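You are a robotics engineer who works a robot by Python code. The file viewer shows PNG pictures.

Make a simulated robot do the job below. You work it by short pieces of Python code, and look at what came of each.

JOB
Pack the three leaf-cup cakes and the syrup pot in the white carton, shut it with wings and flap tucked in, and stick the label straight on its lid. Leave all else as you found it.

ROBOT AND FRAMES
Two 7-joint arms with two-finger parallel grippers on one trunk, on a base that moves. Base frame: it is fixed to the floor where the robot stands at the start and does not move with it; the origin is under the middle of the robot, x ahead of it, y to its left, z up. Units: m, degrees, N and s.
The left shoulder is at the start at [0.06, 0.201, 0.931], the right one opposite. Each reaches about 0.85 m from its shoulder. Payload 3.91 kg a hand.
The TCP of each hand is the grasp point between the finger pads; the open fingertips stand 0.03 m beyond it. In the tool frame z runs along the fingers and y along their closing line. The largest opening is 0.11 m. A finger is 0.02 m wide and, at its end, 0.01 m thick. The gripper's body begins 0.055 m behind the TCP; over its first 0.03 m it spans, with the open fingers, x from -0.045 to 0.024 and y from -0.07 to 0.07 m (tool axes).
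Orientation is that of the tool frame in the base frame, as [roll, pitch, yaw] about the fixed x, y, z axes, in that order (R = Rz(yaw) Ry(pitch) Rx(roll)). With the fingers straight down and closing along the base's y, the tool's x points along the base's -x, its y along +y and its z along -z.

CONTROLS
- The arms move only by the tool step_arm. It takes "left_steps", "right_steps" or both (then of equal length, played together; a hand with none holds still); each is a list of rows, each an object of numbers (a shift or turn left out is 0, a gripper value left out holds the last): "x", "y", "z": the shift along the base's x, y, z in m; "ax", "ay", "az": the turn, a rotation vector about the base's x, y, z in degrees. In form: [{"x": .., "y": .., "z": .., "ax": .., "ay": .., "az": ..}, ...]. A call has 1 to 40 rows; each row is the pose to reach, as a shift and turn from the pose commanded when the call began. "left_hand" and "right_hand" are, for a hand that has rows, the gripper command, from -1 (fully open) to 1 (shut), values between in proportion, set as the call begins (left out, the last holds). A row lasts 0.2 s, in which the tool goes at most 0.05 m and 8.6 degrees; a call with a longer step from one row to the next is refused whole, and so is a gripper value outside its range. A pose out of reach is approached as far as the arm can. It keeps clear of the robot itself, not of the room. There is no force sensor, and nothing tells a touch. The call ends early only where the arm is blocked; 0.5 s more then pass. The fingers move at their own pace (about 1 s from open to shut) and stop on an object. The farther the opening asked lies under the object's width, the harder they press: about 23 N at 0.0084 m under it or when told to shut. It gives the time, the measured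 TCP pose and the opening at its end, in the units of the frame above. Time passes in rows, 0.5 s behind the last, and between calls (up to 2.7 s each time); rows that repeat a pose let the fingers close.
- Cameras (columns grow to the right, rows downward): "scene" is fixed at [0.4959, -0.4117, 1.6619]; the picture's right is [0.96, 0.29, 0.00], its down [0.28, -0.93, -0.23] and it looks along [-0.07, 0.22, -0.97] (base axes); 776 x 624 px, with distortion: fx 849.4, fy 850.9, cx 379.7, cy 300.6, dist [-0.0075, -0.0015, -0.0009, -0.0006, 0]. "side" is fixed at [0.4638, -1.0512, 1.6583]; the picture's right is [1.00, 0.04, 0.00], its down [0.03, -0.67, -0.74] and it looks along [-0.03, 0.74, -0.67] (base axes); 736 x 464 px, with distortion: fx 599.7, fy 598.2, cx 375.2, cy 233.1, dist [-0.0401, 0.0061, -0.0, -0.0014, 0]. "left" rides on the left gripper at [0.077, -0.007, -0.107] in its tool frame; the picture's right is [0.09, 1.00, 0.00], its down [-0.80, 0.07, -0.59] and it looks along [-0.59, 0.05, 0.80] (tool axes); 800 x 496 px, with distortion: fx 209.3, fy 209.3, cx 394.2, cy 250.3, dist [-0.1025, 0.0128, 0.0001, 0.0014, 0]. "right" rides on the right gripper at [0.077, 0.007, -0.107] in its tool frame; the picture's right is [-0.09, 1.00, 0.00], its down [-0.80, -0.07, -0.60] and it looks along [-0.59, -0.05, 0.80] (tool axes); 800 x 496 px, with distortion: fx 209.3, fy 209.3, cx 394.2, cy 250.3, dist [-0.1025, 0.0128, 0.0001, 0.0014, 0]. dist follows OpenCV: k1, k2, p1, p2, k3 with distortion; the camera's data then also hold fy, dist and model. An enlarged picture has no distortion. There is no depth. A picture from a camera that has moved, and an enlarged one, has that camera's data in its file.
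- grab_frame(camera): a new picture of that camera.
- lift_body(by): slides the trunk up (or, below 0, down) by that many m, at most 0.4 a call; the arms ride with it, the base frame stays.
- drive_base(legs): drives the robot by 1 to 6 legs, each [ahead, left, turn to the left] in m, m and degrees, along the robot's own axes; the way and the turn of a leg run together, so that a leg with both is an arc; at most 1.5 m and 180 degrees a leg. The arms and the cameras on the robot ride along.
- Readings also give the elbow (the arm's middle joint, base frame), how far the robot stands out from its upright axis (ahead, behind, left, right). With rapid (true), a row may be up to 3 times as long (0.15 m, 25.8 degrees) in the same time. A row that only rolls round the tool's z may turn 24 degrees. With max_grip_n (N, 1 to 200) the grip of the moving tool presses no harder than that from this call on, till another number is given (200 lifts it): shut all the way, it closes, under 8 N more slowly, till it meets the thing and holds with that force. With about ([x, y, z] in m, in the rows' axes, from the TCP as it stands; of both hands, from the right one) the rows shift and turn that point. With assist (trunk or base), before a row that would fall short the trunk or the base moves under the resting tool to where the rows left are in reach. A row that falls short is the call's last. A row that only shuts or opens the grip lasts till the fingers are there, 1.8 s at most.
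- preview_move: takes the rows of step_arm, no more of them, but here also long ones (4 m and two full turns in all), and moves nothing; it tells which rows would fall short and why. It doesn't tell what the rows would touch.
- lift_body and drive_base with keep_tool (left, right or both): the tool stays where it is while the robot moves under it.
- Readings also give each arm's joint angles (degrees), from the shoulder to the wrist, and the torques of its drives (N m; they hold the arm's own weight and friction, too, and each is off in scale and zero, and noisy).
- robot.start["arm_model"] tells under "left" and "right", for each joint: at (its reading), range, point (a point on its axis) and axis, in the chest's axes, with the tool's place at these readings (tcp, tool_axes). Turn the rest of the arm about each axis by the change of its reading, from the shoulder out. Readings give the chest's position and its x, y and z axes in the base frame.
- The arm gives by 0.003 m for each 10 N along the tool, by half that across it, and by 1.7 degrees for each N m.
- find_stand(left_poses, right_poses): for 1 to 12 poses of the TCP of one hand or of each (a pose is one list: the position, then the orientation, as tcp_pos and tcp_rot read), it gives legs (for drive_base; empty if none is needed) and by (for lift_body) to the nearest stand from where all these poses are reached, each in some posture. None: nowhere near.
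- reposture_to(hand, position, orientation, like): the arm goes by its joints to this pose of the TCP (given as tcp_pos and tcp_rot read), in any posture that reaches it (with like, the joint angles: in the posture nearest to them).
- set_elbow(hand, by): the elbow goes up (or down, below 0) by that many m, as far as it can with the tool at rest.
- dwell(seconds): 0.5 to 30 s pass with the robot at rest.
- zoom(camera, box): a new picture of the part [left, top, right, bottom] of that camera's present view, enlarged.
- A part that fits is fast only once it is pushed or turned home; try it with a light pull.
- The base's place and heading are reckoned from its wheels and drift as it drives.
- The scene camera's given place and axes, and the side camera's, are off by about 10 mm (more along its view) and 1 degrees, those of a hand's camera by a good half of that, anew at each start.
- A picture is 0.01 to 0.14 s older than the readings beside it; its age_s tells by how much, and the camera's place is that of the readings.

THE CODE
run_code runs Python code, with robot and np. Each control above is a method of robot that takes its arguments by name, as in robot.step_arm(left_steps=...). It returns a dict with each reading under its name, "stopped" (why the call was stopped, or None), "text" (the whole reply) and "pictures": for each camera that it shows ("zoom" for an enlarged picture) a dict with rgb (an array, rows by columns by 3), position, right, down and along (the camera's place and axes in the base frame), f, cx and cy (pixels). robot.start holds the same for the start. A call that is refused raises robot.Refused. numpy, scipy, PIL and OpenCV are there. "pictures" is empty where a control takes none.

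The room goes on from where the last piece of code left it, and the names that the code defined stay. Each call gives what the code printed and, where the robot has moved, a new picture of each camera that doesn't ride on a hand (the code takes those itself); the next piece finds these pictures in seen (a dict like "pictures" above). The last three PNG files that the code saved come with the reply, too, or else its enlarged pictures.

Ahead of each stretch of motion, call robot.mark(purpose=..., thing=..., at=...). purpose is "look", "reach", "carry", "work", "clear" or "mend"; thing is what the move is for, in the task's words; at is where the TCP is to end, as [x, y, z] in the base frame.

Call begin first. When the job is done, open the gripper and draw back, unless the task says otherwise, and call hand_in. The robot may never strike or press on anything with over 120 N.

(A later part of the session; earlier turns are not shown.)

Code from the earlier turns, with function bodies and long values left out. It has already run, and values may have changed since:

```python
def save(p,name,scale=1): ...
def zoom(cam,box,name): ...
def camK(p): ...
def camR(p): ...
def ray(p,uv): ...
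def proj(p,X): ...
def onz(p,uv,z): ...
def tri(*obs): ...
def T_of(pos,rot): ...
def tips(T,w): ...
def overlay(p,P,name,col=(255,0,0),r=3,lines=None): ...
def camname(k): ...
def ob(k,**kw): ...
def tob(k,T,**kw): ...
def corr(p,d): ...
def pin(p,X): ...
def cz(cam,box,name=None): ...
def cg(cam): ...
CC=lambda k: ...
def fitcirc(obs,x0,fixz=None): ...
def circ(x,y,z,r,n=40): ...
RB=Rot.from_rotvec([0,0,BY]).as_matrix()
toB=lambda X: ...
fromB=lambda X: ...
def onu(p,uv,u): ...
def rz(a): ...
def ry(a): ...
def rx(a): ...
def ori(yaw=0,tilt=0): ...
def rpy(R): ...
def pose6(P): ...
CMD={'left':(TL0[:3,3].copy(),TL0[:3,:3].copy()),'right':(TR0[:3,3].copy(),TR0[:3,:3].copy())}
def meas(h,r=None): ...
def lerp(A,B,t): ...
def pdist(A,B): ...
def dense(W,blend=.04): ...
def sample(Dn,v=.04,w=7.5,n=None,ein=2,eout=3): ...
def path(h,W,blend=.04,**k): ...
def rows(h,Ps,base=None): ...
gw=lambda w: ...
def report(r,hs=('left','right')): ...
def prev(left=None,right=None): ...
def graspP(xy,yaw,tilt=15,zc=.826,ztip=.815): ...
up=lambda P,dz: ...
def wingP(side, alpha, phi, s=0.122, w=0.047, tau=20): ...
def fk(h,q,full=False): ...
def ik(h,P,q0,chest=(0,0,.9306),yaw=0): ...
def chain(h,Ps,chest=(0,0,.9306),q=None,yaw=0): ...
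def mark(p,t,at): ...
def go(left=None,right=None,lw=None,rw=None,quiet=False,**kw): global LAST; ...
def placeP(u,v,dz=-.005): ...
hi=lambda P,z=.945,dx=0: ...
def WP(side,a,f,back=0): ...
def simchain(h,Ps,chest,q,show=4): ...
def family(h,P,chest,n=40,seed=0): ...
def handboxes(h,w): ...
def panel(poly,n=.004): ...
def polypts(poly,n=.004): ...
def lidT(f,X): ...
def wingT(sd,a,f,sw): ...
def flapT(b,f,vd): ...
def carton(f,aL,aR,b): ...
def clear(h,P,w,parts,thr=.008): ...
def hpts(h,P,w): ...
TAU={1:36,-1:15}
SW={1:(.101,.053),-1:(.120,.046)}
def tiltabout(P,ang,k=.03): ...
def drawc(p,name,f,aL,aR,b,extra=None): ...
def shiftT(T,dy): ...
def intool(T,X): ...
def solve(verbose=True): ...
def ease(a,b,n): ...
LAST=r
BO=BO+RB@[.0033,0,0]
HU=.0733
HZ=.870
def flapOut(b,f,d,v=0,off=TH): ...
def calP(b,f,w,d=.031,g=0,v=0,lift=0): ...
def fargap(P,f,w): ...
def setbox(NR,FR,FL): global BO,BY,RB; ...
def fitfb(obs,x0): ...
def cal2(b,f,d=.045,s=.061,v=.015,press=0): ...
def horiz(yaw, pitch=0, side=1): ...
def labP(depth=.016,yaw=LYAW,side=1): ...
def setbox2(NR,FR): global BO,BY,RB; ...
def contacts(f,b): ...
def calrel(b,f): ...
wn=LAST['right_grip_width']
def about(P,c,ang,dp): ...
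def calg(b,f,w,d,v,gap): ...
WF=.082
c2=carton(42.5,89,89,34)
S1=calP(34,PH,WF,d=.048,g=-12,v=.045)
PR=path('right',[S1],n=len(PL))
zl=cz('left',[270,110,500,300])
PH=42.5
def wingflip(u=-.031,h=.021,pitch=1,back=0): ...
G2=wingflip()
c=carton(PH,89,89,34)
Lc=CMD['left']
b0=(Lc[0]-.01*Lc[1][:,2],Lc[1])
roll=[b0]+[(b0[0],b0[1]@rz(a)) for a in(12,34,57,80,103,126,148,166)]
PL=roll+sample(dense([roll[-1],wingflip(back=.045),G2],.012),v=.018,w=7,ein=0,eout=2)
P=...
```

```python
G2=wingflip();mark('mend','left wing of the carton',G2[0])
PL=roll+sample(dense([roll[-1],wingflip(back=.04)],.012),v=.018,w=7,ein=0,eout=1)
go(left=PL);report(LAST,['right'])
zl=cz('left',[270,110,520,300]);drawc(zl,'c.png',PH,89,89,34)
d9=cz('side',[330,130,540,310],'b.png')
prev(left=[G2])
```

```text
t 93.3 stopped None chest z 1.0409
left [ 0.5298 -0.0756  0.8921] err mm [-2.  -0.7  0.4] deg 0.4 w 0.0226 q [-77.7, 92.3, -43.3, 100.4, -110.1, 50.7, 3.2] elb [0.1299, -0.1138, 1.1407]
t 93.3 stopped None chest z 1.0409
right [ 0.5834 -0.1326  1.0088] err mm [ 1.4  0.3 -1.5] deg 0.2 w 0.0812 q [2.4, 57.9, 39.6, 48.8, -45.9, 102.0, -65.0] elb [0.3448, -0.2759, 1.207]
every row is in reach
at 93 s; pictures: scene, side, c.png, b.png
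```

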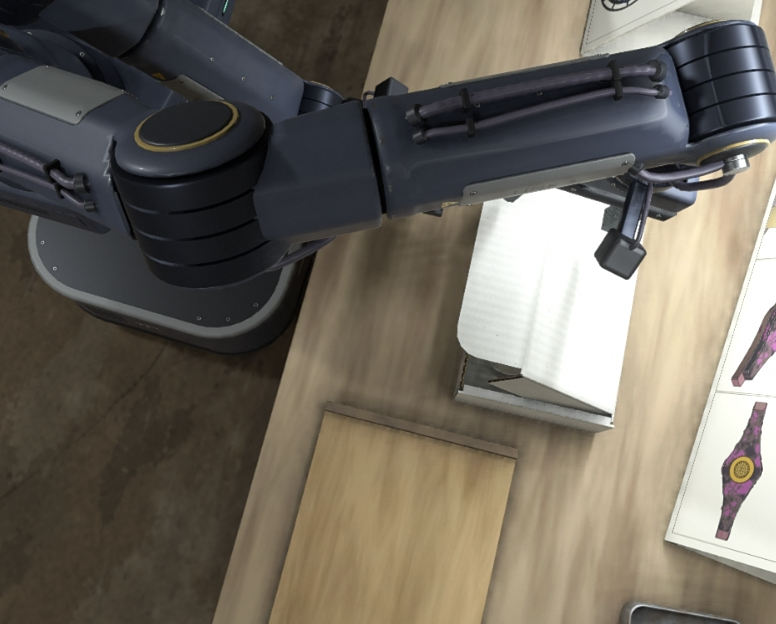

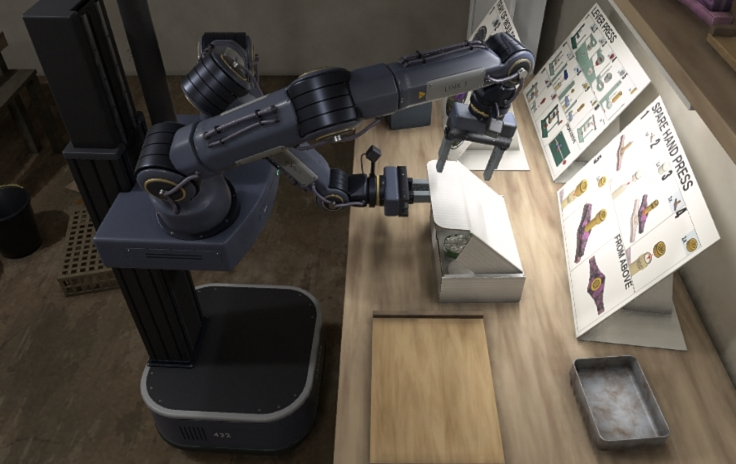

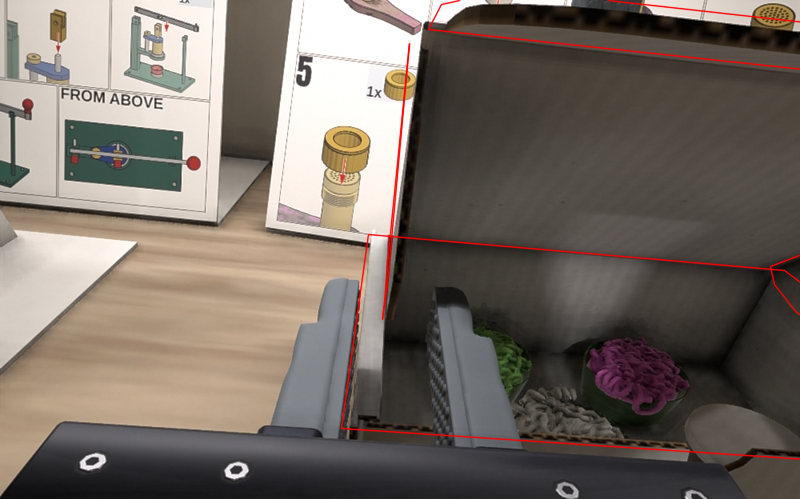

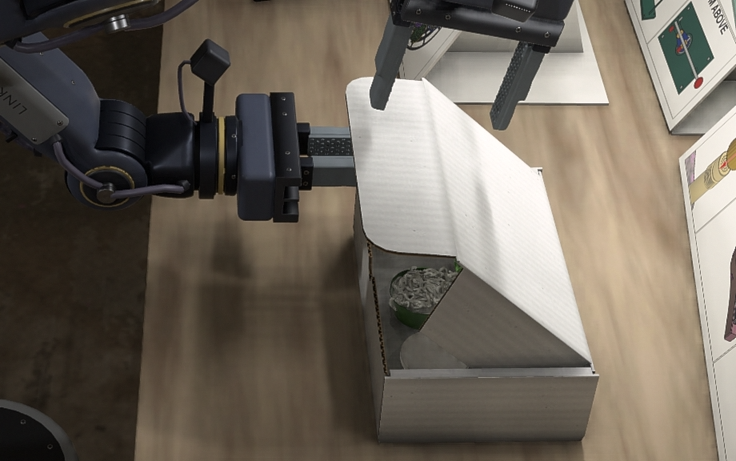

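```python
G2=(G2[0]+[.001,0,0],G2[1])
go(left=path('left',[G2],v=.018,ein=0,eout=1))
go(lw=0,max_grip_n=22)
s9=cz('scene',[425,305,620,445],'a.png');d9=cz('side',[410,170,540,310],'b.png')
zl=cz('left',[270,90,540,300]);drawc(zl,'c.png',PH,89,89,34)
```

```text
t 94.3 stopped None chest z 1.0409
left [ 0.5739 -0.073   0.8904] err mm [ 1.2 -0.4 -0.6] deg 0.4 w 0.0226 q [-72.0, 93.3, -45.8, 94.0, -113.0, 48.5, 2.3] elb [0.1625, -0.1066, 1.1349]
t 95.1 stopped None chest z 1.0413
left [ 0.5743 -0.0733  0.8907] err mm [ 1.6 -0.7 -0.3] deg 0.4 w 0.0023 q [-72.5, 93.9, -46.6, 94.0, -112.7, 47.6, 2.6] elb [0.163, -0.1073, 1.1317]
at 95 s; pictures: scene, side, a.png, b.png, c.png
```

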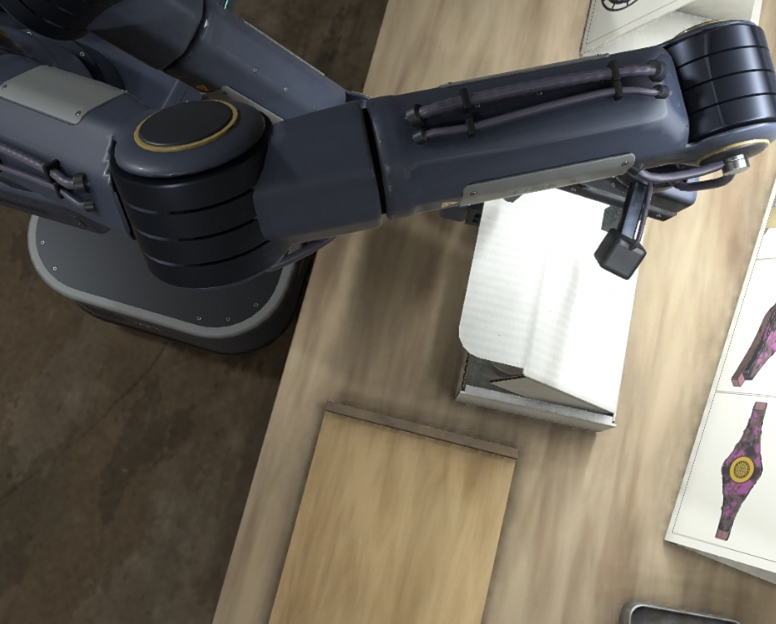

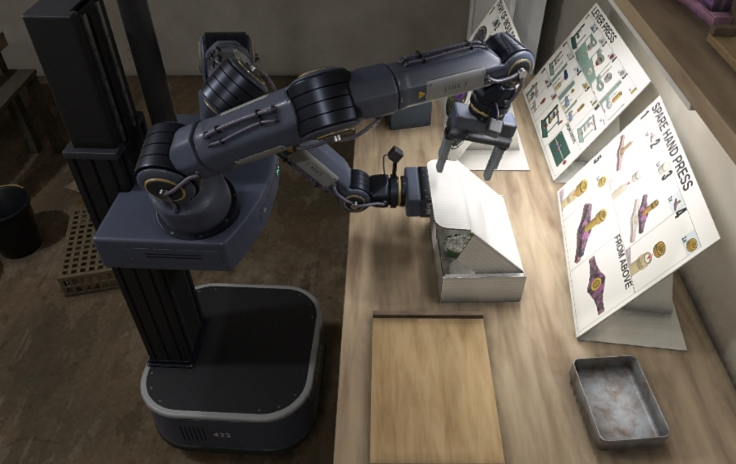

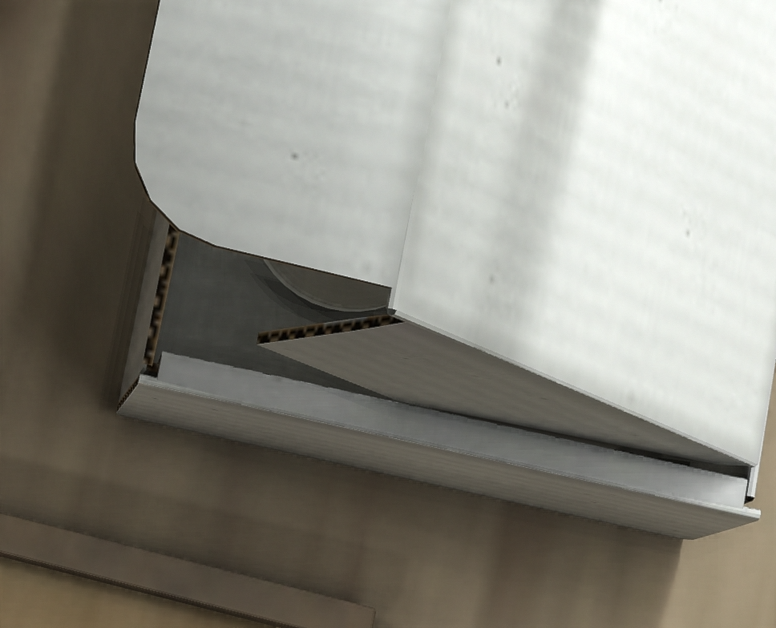

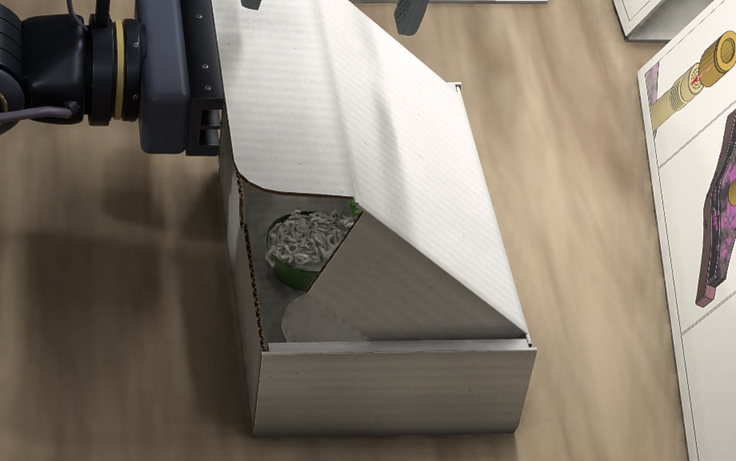

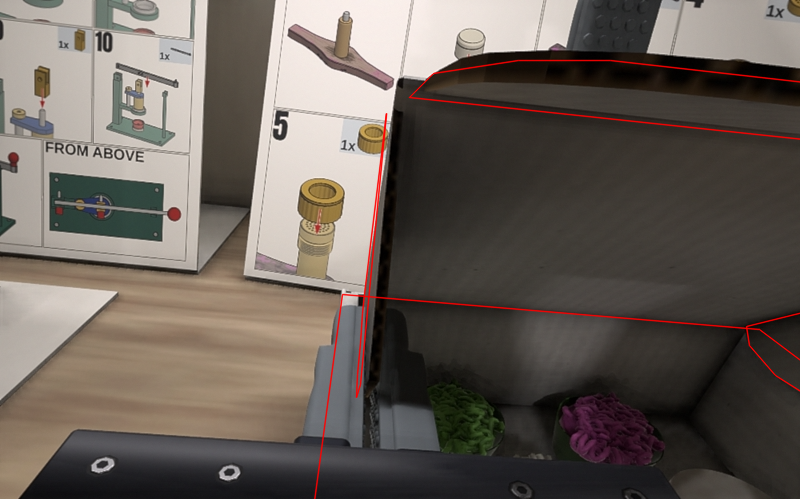

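```python
setbox(onz(s9,(139,375),.870),onz(s9,(760,514),.870),onz(d9,(462,83),.870))
bs=ease(30,102,12)
PR=[calP(b,PH,WF,d=.046,g=np.interp(b,[30,75,102],[-11,-5,-5.5]),v=.045) for b in bs]
PR=[lerp(CMD['right'],PR[0],.5)]+PR
Lp=hpts('left',meas('left'),.003)
print([(round(fargap(P,PH,WF)[0],4),clear('right',P,WF,{'L':Lp},.015)) for P in PR])
prev(right=PR)
mark('work','front flap of the carton',PR[-1][0])
go(right=PR,max_grip_n=200);report(LAST,['left']);print(LAST['right_joint torques'])
d9=cz('side',[410,170,540,310]);drawc(d9,'a.png',PH,89,89,102);save(d9,'b.png')
zl=cz('left',[270,60,600,300]);drawc(zl,'c.png',PH,89,89,102)
```

```text
box [ 0.6096 -0.1756  0.    ] 3.71013360537949
[(np.float64(0.0245), []), (np.float64(0.0184), []), (np.float64(0.0159), []), (np.float64(0.0126), []), (np.float64(0.0097), []), (np.float64(0.0074), []), (np.float64(0.0056), []), (np.float64(0.0045), []), (np.float64(0.0032), []), (np.float64(0.0023), []), (np.float64(0.002), []), (np.float64(0.0023), []), (np.float64(0.0025), [])]
every row is in reach
t 98.0 stopped None chest z 1.0403
right [ 0.5911 -0.1322  0.956 ] err mm [-1.5 -0.5  1.3] deg 0.5 w 0.0821 q [6.5, 58.3, 39.8, 58.5, -49.6, 88.6, -62.3] elb [0.3452, -0.2898, 1.1983]
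t 98.0 stopped None chest z 1.0403
left [ 0.5738 -0.0719  0.8895] err mm [ 1.1  0.7 -1.5] deg 0.5 w 0.0022 q [-72.4, 93.9, -46.7, 93.9, -112.4, 47.7, 2.3] elb [0.1621, -0.1101, 1.1253]
[-6.43, -16.36, 3.5, -4.14, -0.19, -0.73, 0.02]
at 98 s; pictures: scene, side, a.png, b.png, c.png
```

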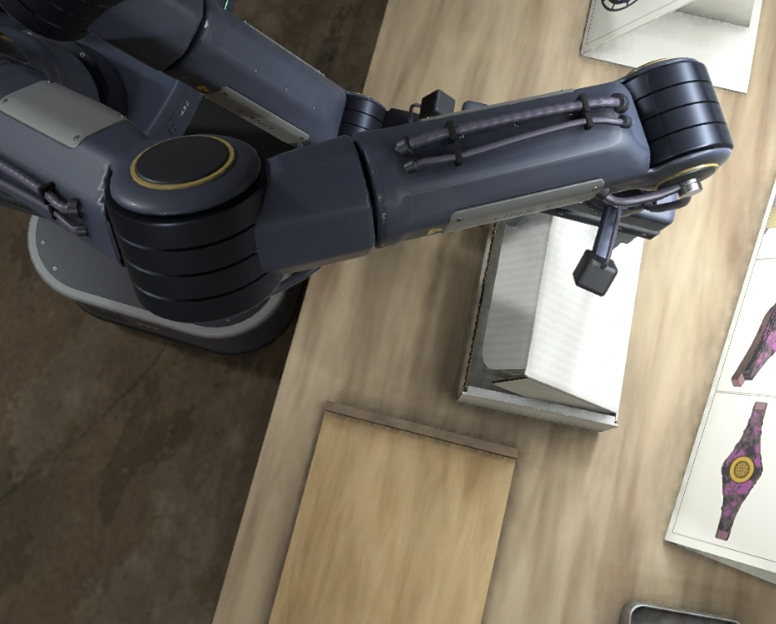

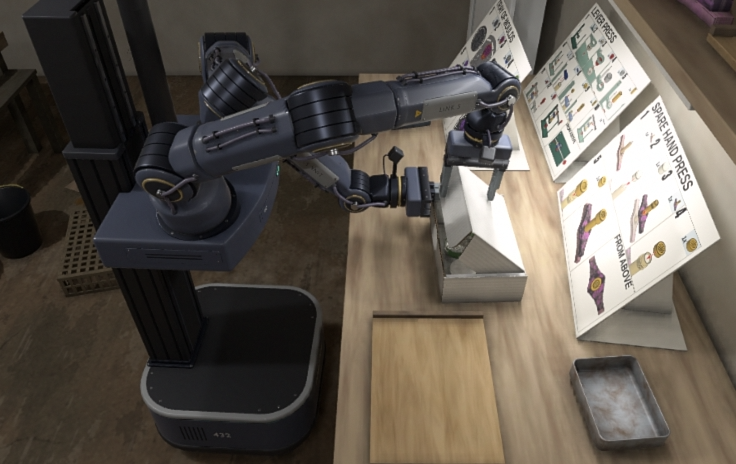

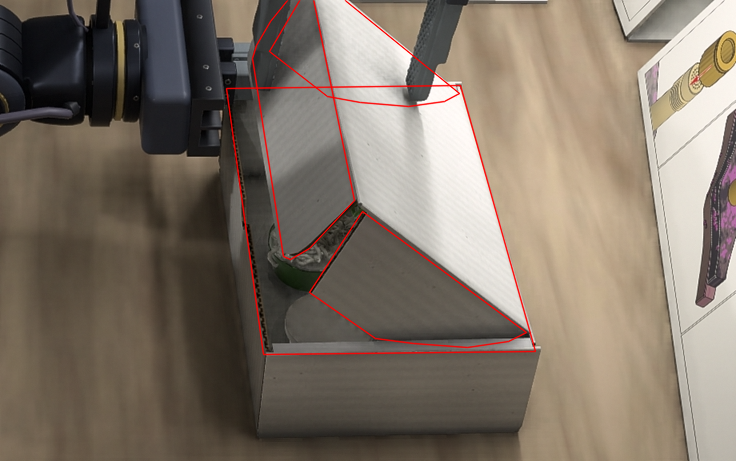

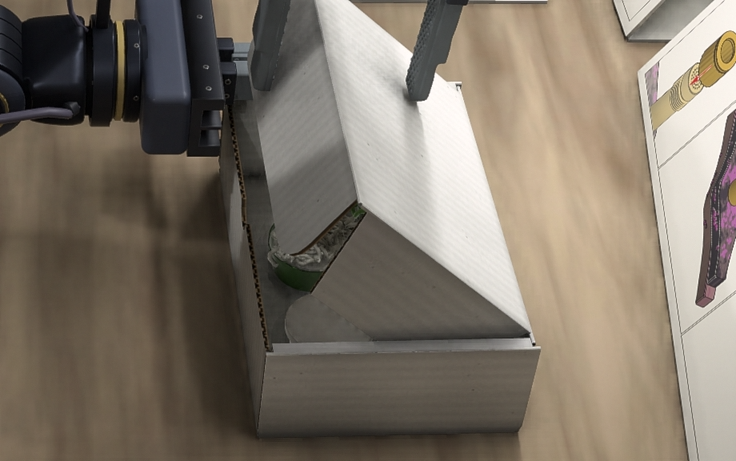

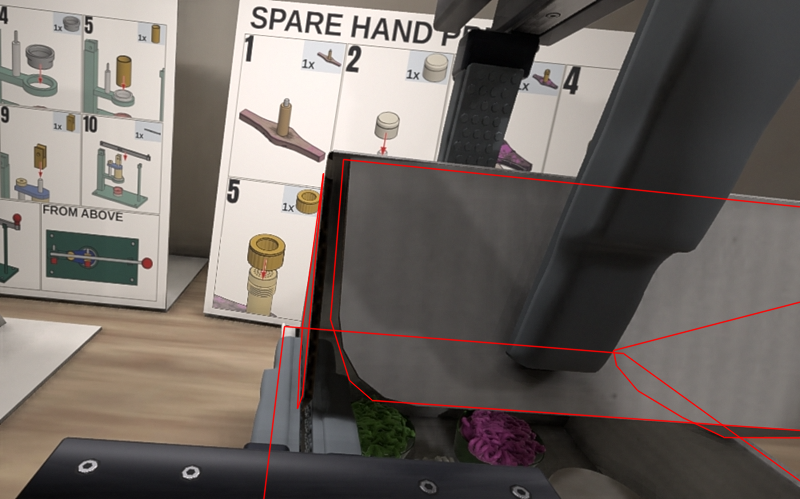

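```python
Pe,ge=calg(118,PH,WF,.046,.045,-.0012);print(ge,fargap(Pe,PH,WF))
PR=[calP(b,PH,WF,d=.046,g=g,v=.045) for b,g in((106,-6),(111,-7.3),(115.5,-9.3))]+[Pe]
go(right=PR)
d9=cz('side',[410,170,540,310]);drawc(d9,'a.png',PH,89,89,116)
sh=np.array([-.038,-.002,0]);ts=ease(0,1,6)
PL=[(CMD['left'][0]+sh*t,CMD['left'][1]) for t in ts];PR=[(CMD['right'][0]+sh*t,CMD['right'][1]) for t in ts]
prev(PL,PR)
```

```text
-11.998661249147872 (np.float64(-0.0012000000000000994), np.float64(0.05357611079759141))
t 99.3 stopped None chest z 1.0403
right [ 0.6065 -0.1321  0.9464] err mm [-0.4 -1.4  2.1] deg 0.1 w 0.0825 q [2.8, 65.3, 38.1, 44.8, -48.9, 97.4, -67.5] elb [0.3656, -0.2618, 1.1685]
every row is in reach
at 99 s; pictures: scene, side, a.png
```

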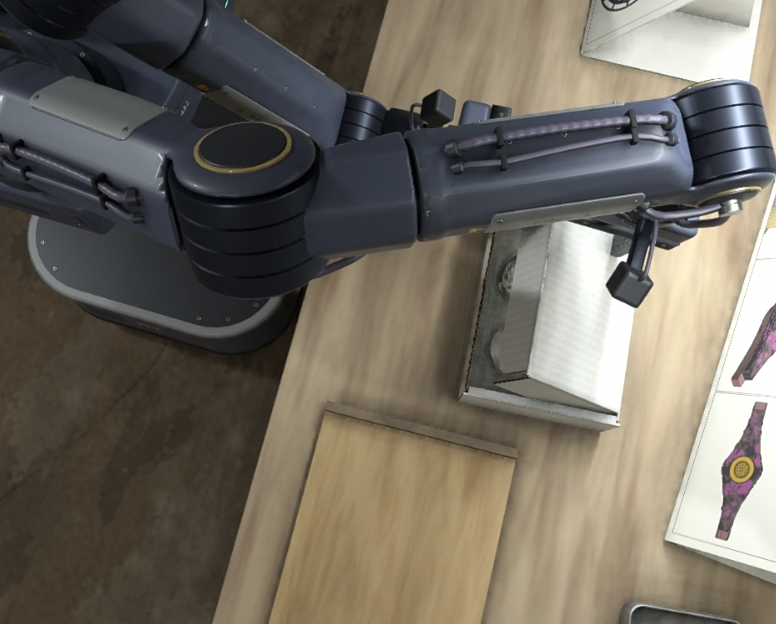

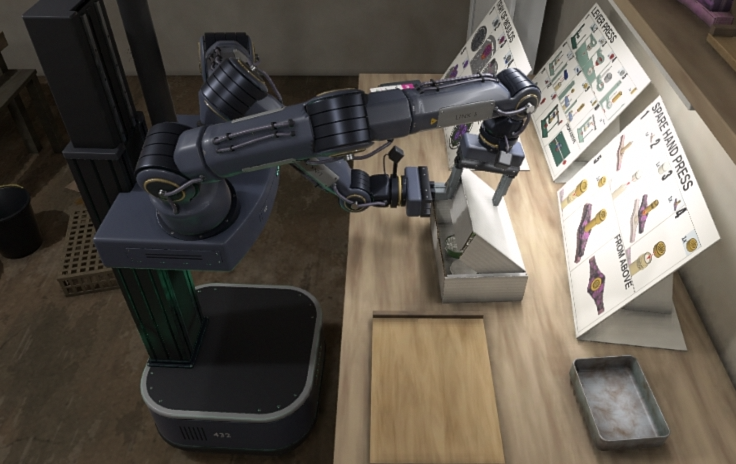

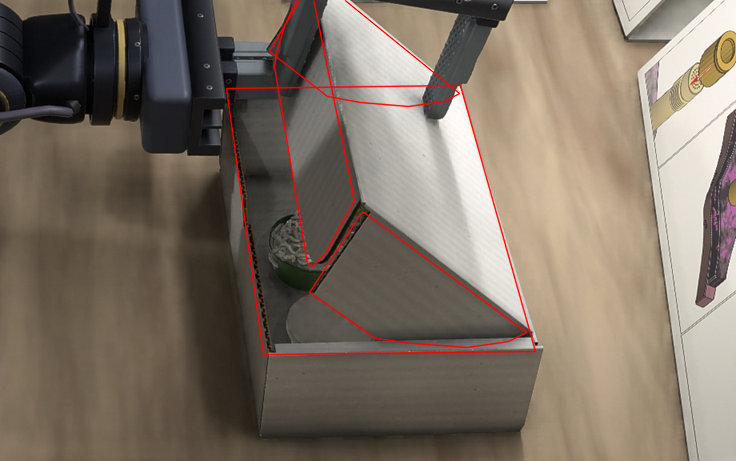

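```python
mark('mend','white carton',PR[-1][0])
go(PL,PR)
BO=BO+sh
d9=cz('side',[400,170,530,310]);drawc(d9,'a.png',PH,89,89,116)
Lc=CMD['left'];a1=(Lc[0]-.09*Lc[1][:,2],Lc[1])
mark('clear','left wing of the carton',a1[0])
go(lw=.018)
d9=cz('side',[400,170,530,310]);drawc(d9,'b.png',PH,89,89,116)
PL=path('left',[a1,(a1[0]+[0,.02,.02],a1[1])],blend=.01,v=.028)
prev(left=PL)
```

```text
t 100.8 stopped None chest z 1.0403
left [ 0.5366 -0.074   0.8907] err mm [ 1.9  0.6 -0.3] deg 0.4 w 0.0022 q [-77.1, 92.7, -44.1, 99.7, -110.5, 50.0, 3.3] elb [0.1334, -0.1163, 1.1358]
right [ 0.5682 -0.1318  0.9473] err mm [-0.7  0.9  3. ] deg 0.3 w 0.0825 q [6.9, 58.7, 39.0, 60.0, -46.8, 92.0, -61.6] elb [0.3463, -0.2934, 1.1928]
t 101.6 stopped None chest z 1.0403
left [ 0.5346 -0.0747  0.8903] err mm [-0.1 -0.1 -0.7] deg 0.3 w 0.0181 q [-77.3, 92.6, -43.9, 99.7, -110.3, 50.1, 3.5] elb [0.1361, -0.1117, 1.1381]
every row is in reach
at 102 s; pictures: scene, side, a.png, b.png
```

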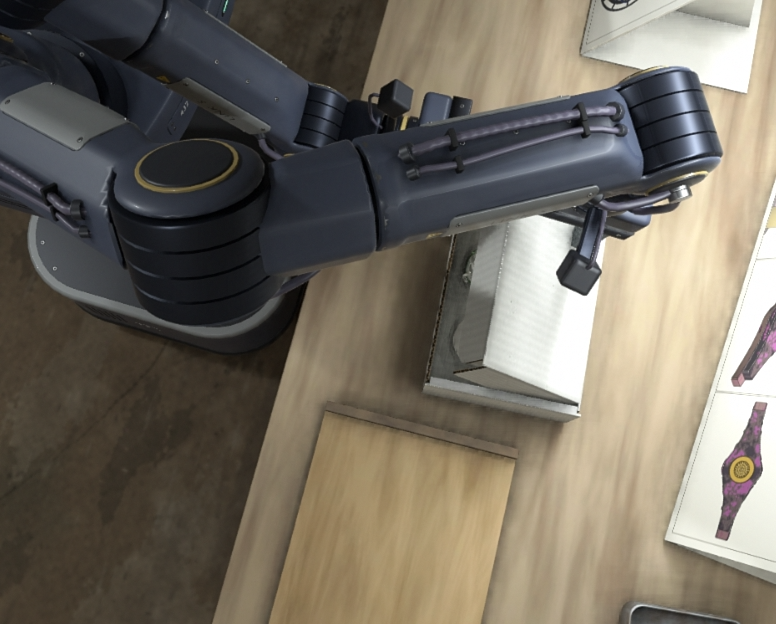

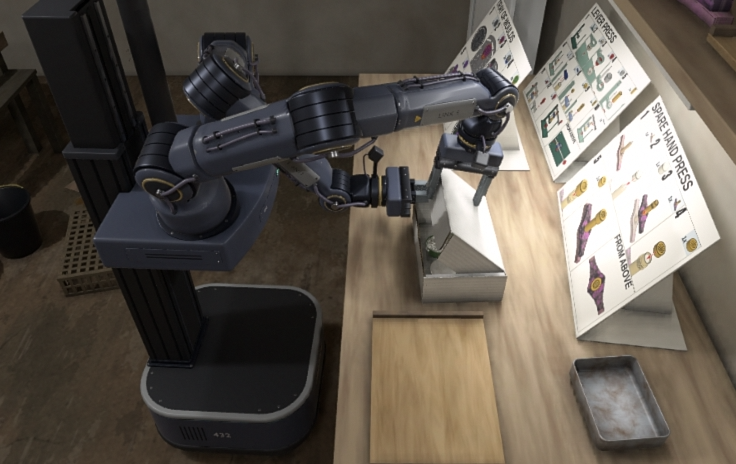

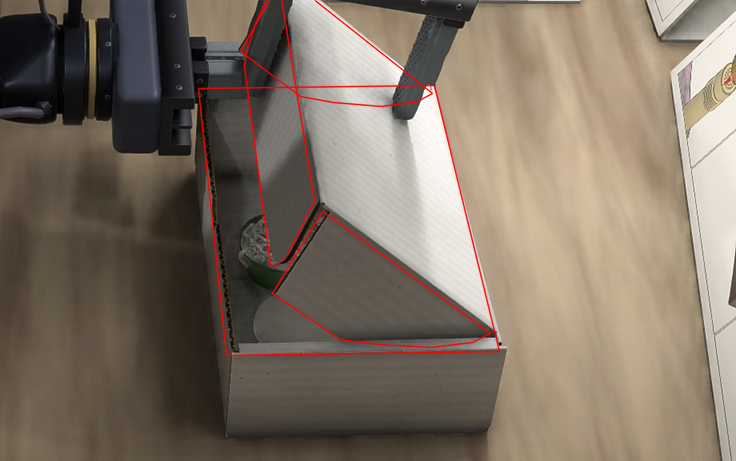

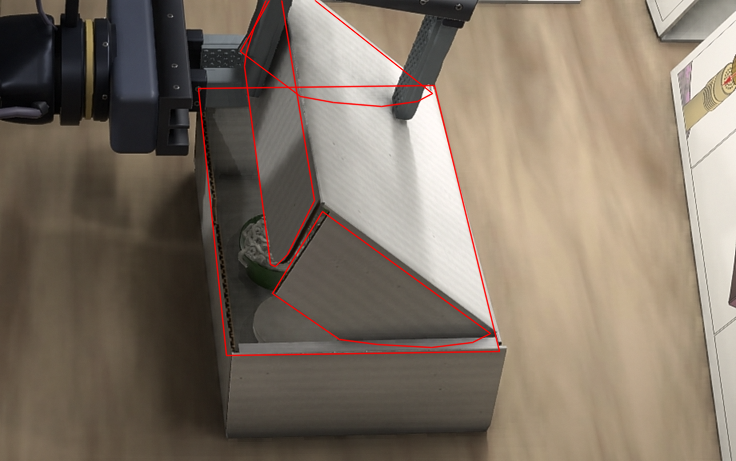

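```python
setbox2(onz(d9,(232,353),.870),onz(d9,(506,347),.870))
go(left=PL)
def hinge_rot(P,dphi):
    c=fromB([HU,0,HZ]);Q=RB@ry(dphi)@RB.T;return c+Q@(P[0]-c),Q@P[1]
RC0=CMD['right']
fs=ease(PH,28,6);PR=[hinge_rot(RC0,f-PH) for f in fs]
prev(right=PR+[hinge_rot(RC0,17-PH)])
mark('work','lid and flap of the carton',hinge_rot(RC0,17-PH)[0])
go(right=PR)
s9=cz('scene',[405,300,600,440],'a.png')
d9=cz('side',[400,170,530,310]);drawc(d9,'b.png',28,89,89,116)
zl=cz('left',[300,90,640,310],'c.png')
```

```text
box [ 0.5738 -0.1764  0.    ] 4.409784927577467
t 103.4 stopped None chest z 1.0416
left [ 0.4435 -0.0594  0.9131] err mm [-1.4  0.4  0.5] deg 0.4 w 0.0181 q [-88.2, 85.8, -37.5, 115.4, -106.0, 56.0, 5.7] elb [0.0716, -0.1083, 1.1791]
every row is in reach
t 104.9 stopped None chest z 1.0416
right [ 0.5531 -0.1336  0.9265] err mm [0.4 0.4 3.3] deg 0.2 w 0.0824 q [13.3, 51.2, 41.2, 80.8, -54.3, 71.5, -52.1] elb [0.3153, -0.3318, 1.2192]
at 105 s; pictures: scene, side, a.png, b.png, c.png
```

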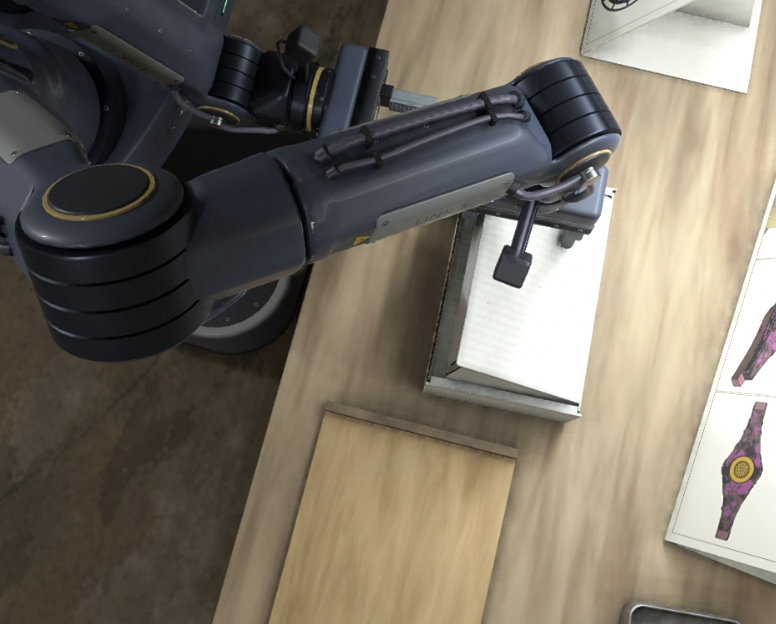

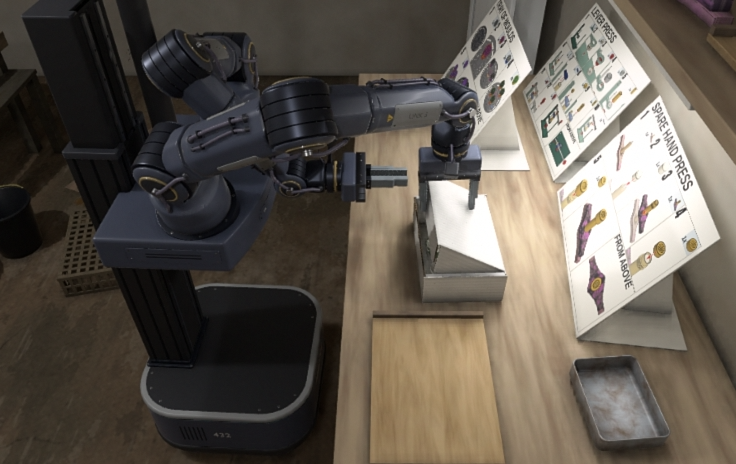

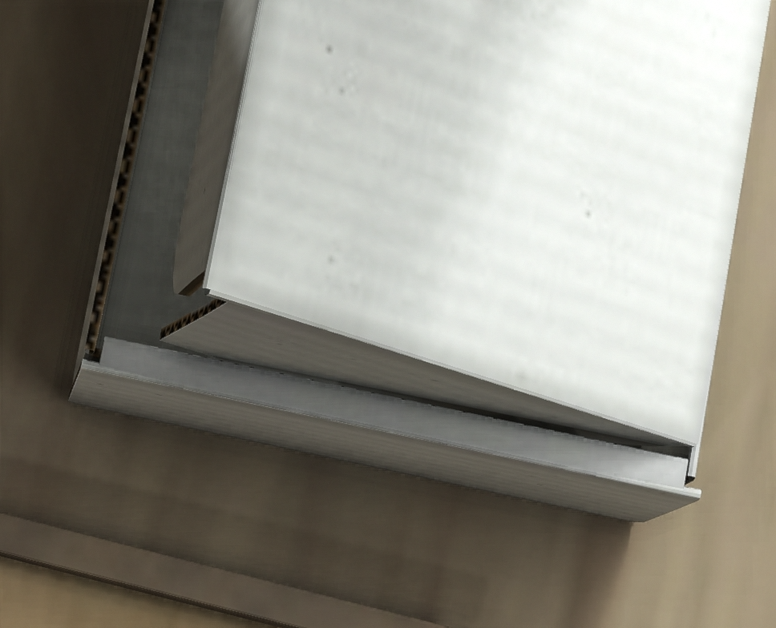

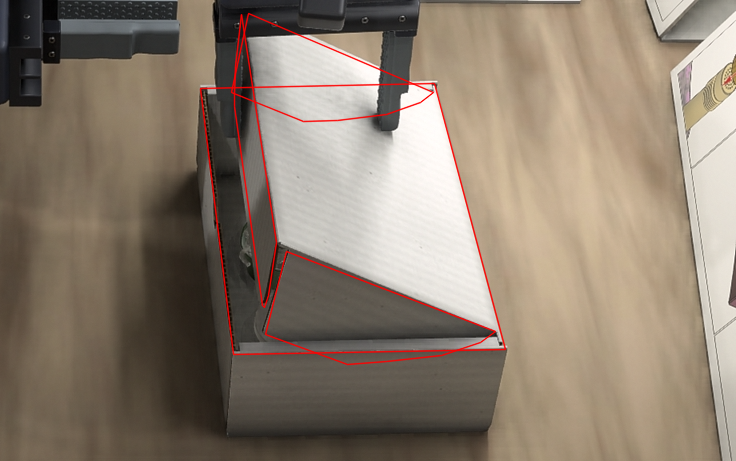

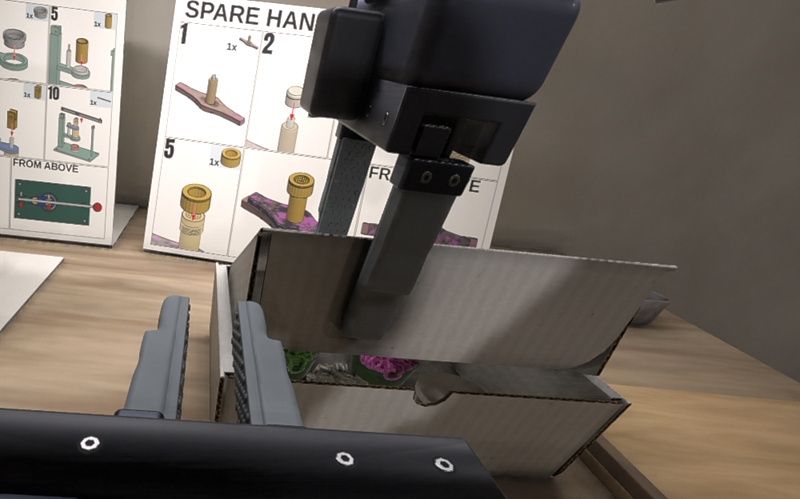

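```python
contacts(28.5,116)
err=meas('right')[0]-CMD['right'][0]
for f in(22,20,19,18,17,16):
    P=hinge_rot(RC0,f-PH);Pm=(P[0]+err,P[1])
    print(f,toB(Pm[0]+Pm[1]@[0,.0412,.03]),toB(Pm[0]+Pm[1]@[0,.051,.03]),clear('right',Pm,.0824,{'rim':carton(f,89,89,116)['rim']},.012),toB(flapOut(116,f+.5,.061)))
```

```text
near off,v,d [0.0016 0.0449 0.0443] far off,v,s [0.0019 0.044  0.0559]
22 [-0.0587  0.0448  0.8809] [-0.0684  0.045   0.8795] [('rim', 'tip+', 11.4)] [-0.058   0.      0.8643]
20 [-0.0589  0.0448  0.8763] [-0.0686  0.045   0.8745] [('rim', 'tip+', 6.7)] [-0.0577  0.      0.8597]
19 [-0.059   0.0448  0.874 ] [-0.0686  0.045   0.872 ] [('rim', 'tip+', 4.7)] [-0.0575 -0.      0.8575]
18 [-0.059   0.0448  0.8717] [-0.0685  0.045   0.8695] [('rim', 'tip+', 3.3)] [-0.0573  0.      0.8552]
17 [-0.0589  0.0448  0.8694] [-0.0684  0.045   0.8671] [('rim', 'tip+', 2.8)] [-0.057   0.      0.8529]
16 [-0.0588  0.0448  0.867 ] [-0.0683  0.045   0.8646] [('rim', 'tip+', 2.3)] [-0.0567  0.      0.8506]
at 105 s; pictures: none, as the robot has not moved
```

```python
from scipy.optimize import brentq
def finP(f,w,h=.8745,s=.056,v=.0445):
    B=lidT(f,[.0019,v,s])[0]
    def mk(g):
        R=RB@ry(-g)@ori(90,0);return B-R@[0,-w/2,.03],R
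    def low(g):
        P=mk(g);return min((P[0]+P[1]@[0,w/2+t,.03])[2] for t in(0,.01))-h
    g=brentq(low,-15,25);return mk(g),g
def bwall(f):
    def gap(b):
        X=toB(np.array([flapOut(b,f,d) for d in np.linspace(0,.061,62)]));X=X[X[:,2]<.870]
        return X[:,0].min()+.0725
    return brentq(gap,80,125)
steps=[(19.5,.082),(16,.089),(12,.096),(7.5,.103),(4,.103)]
for f,w in steps:
    P,g=finP(f,w);bw=bwall(f);c=carton(f,89,89,bw)
    print(f,w,'g %.1f'%g,'bwall %.1f'%bw,toB(P[0]),toB(P[0]+P[1]@[0,w/2,.03]),clear('right',P,w,c,.006))
P=hinge_rot(RC0,19.5-PH);print(toB(P[0]+err),pdist((P[0]+err,P[1]),finP(19.5,.082)[0]))
```

```text
19.5 0.082 g 10.0 bwall 101.9 [-0.0244  0.0445  0.9129] [-0.0596  0.0445  0.8762] [('lid', 'fin+', 3.6), ('lid', 'tip-', 2.6), ('flap', 'tip+', -4.4), ('flap', 'fin+', -0.8)]
16 0.089 g 7.4 bwall 100.9 [-0.028   0.0445  0.9113] [-0.0683  0.0445  0.8758] [('lid', 'tip-', 2.5), ('flap', 'tip+', 0.1), ('flap', 'fin+', 5.3)]
12 0.096 g 4.9 bwall 99.2 [-0.0315  0.0445  0.9093] [-0.0767  0.0445  0.8753] [('lid', 'tip-', 2.4)]
7.5 0.103 g 2.4 bwall 96.5 [-0.0347  0.0445  0.907 ] [-0.0849  0.0445  0.8749] [('lid', 'tip-', 2.2)]
4 0.103 g 0.7 bwall 93.9 [-0.0343  0.0445  0.9052] [-0.0854  0.0445  0.8746] [('lid', 'tip-', 2.1)]
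[-0.0242  0.0443  0.9124] (np.float64(0.0005455043497266163), np.float64(1.2171087983391362))
at 105 s; pictures: none, as the robot has not moved
```

```python
cmdP=lambda f,w:(finP(f,w)[0][0]-err*[1,1,.9],finP(f,w)[0][1])
mark('work','lid and flap of the carton',cmdP(4,.103)[0])
go(right=path('right',[cmdP(19.5,.082)],v=.006,w=3,ein=0,eout=1))
d9=cz('side',[400,170,530,310]);drawc(d9,'a.png',19.5,89,89,116)
for f,w in steps[1:3]: go(right=[cmdP(f,w)],rw=w)
d9=cz('side',[400,170,530,310]);drawc(d9,'b.png',12,89,89,99)
zl=cz('left',[300,140,640,330],'c.png')
```

```text
t 106.0 stopped None chest z 1.0416
right [ 0.5451 -0.1336  0.9126] err mm [-0.5  0.7  2.7] deg 0.6 w 0.0829 q [15.2, 47.7, 40.0, 90.6, -60.2, 60.0, -46.3] elb [0.2999, -0.3421, 1.2332]
t 106.7 stopped None chest z 1.0417
right [ 0.5429 -0.1344  0.9123] err mm [0.8 0.2 4. ] deg 1.3 w 0.0904 q [15.1, 48.2, 40.1, 89.6, -58.8, 61.8, -47.4] elb [0.3036, -0.3426, 1.2295]
t 107.5 stopped None chest z 1.0416
right [ 0.5388 -0.1343  0.9095] err mm [0.2 0.5 3.2] deg 0.9 w 0.0969 q [14.9, 49.2, 40.1, 88.2, -57.1, 64.4, -48.7] elb [0.3059, -0.3402, 1.2283]
at 108 s; pictures: scene, side, a.png, b.png, c.png
```

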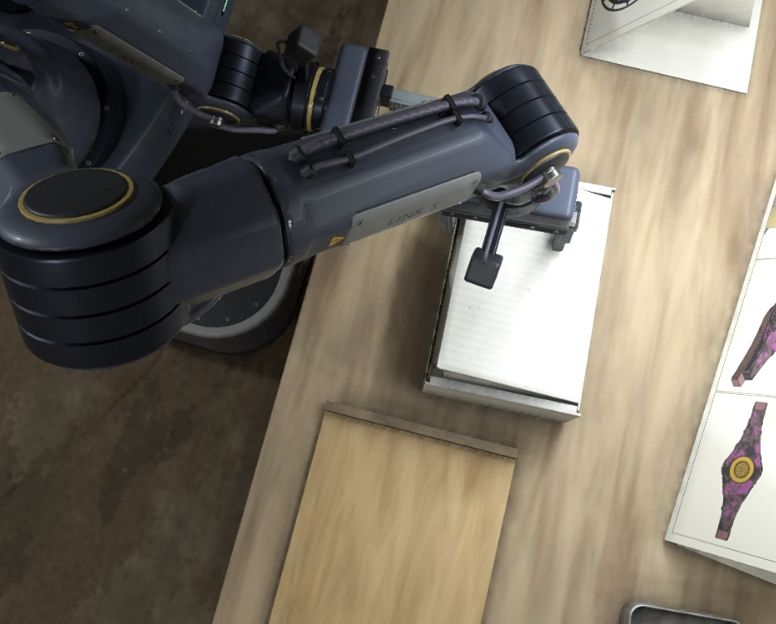

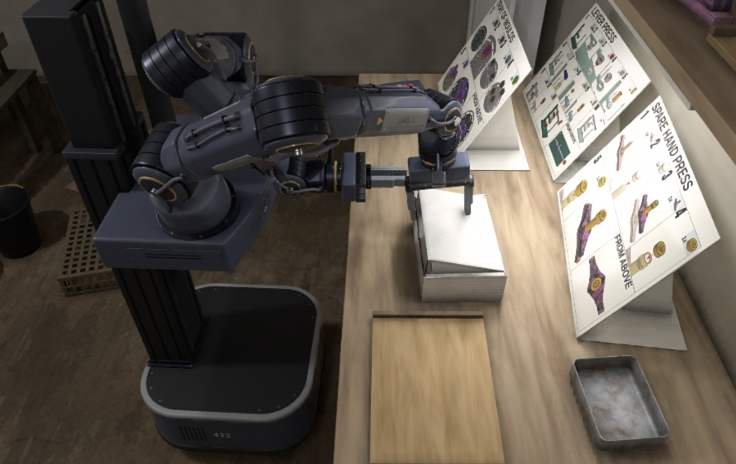

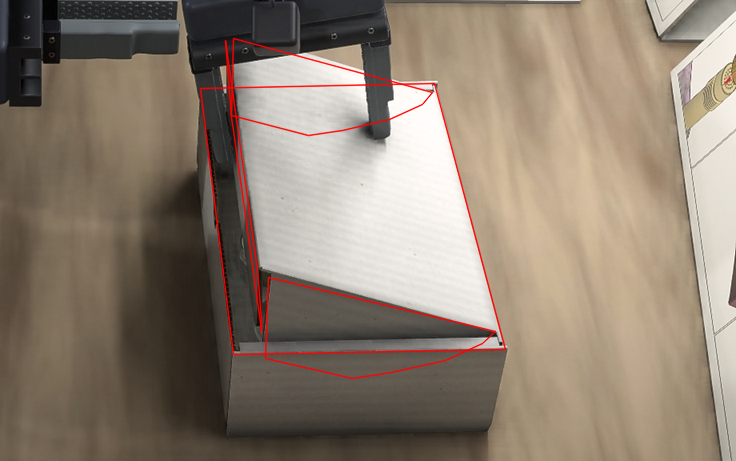

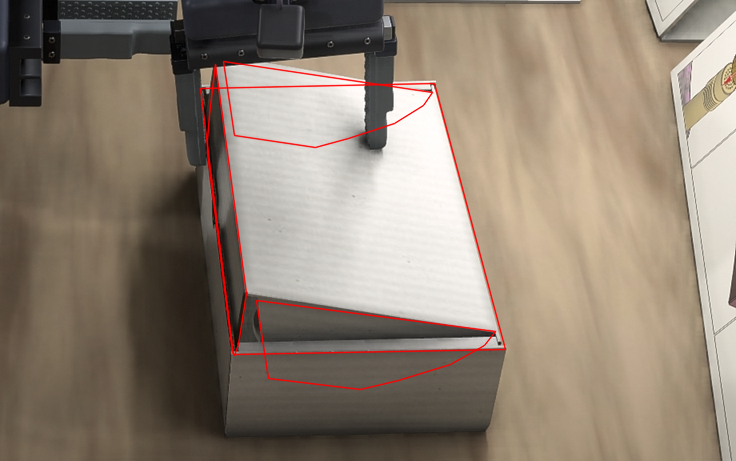

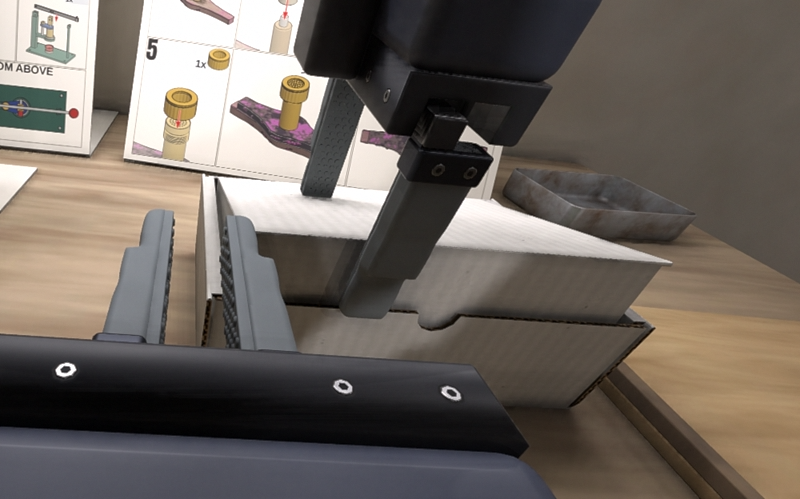

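```python
go(right=[cmdP(7.5,.103)],rw=.103)
def finP2(f,w,g=0,s=.056,v=.0445):
    B=lidT(f,[.0019,v,s])[0];R=RB@ry(-g)@ori(90,0);return B-R@[0,-w/2,.03]-err*[1,1,.9],R
go(right=[finP2(4.5,.103,1),finP2(2,.103,.3),finP2(.3,.103,0)])
print(LAST['right_joint torques'])
d9=cz('side',[405,185,525,310]);drawc(d9,'a.png',0,89,89,90);save(d9,'b.png')
zl=cz('left',[330,170,640,340],'c.png')
```

```text
t 108.3 stopped None chest z 1.0416
right [ 0.5346 -0.1346  0.9076] err mm [-0.8  0.5  3.6] deg 0.7 w 0.1026 q [14.6, 50.1, 40.0, 86.9, -55.6, 66.8, -49.9] elb [0.3095, -0.3356, 1.2231]
t 109.2 stopped None chest z 1.0416
right [ 0.5337 -0.1348  0.9032] err mm [-2.2  0.2  4. ] deg 0.8 w 0.1023 q [14.2, 51.6, 39.8, 84.7, -54.4, 69.1, -51.3] elb [0.314, -0.3322, 1.2174]
[-4.48, -12.95, 2.71, -2.3, -0.04, -0.07, 0.05]
at 109 s; pictures: scene, side, a.png, b.png, c.png
```

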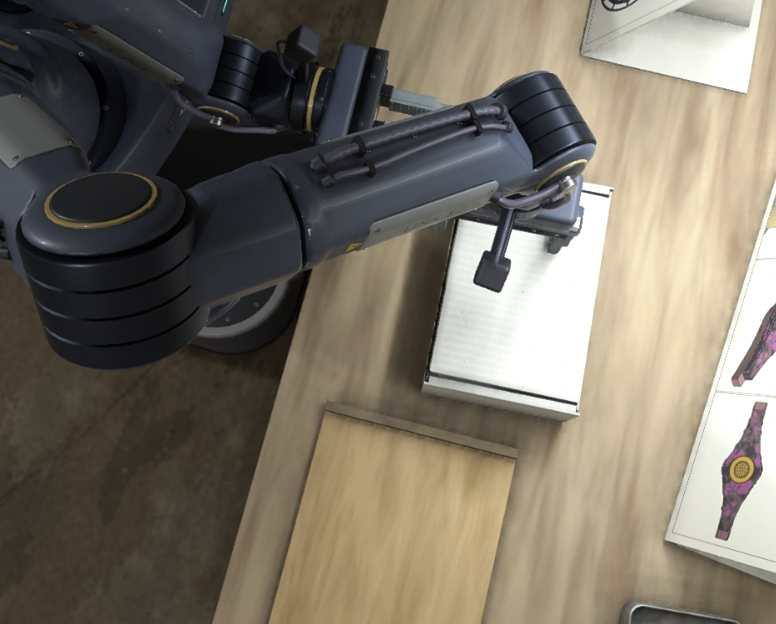

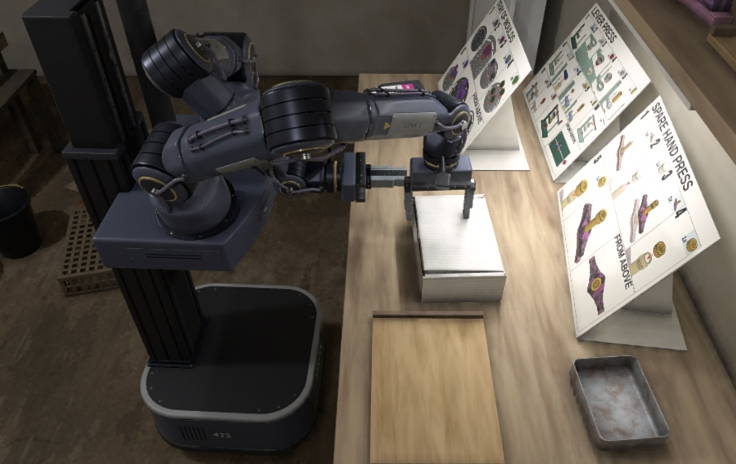

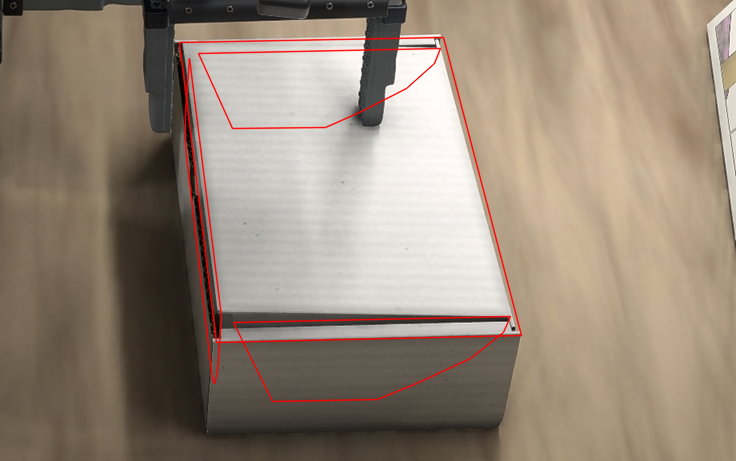

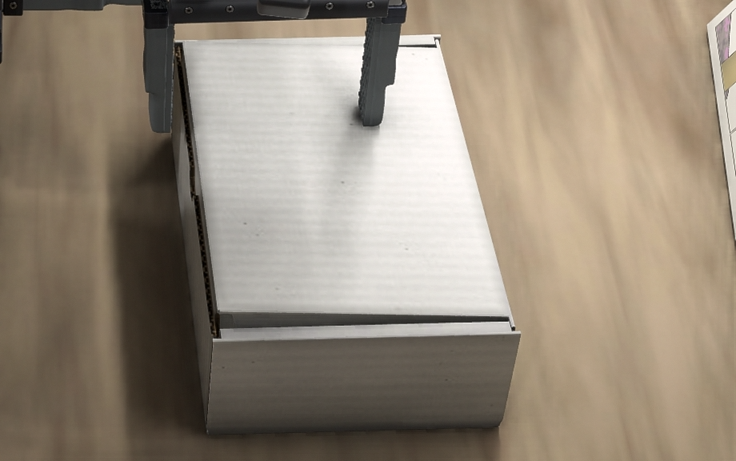

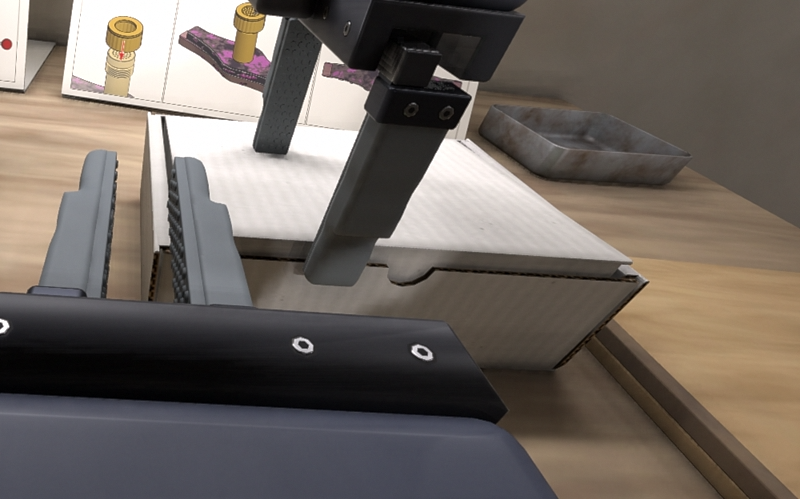

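```python
setbox(onz(d9,(212,339),.870),onz(d9,(521,332),.870),onz(d9,(441,35),.870))
def pressP(u,v,z,w,g=2):
    R=RB@ry(-g)@ori(90,0);return fromB([u,v,z])-R@[0,w/2+.005,.03],R
Ph=pressP(-.061,.0,.898,.103)
PR=path('right',[up(CMD['right'],.032),Ph],blend=.012,v=.02,ein=1,eout=1)
mark('reach','front edge of the lid',pressP(-.061,0,.869,.103)[0])
go(right=PR)
d9=cz('side',[405,185,525,310]);drawc(d9,'a.png',0,89,89,90);save(d9,'b.png')
```

```text
box [ 0.5722 -0.1761  0.    ] 4.551848572032045
t 110.6 stopped None chest z 1.0416
right [ 0.5662 -0.1776  0.9308] err mm [-0.5 -1.   0.8] deg 0.4 w 0.1024 q [17.5, 50.5, 41.6, 77.6, -53.5, 73.3, -59.8] elb [0.3105, -0.349, 1.2165]
at 111 s; pictures: scene, side, a.png, b.png
```

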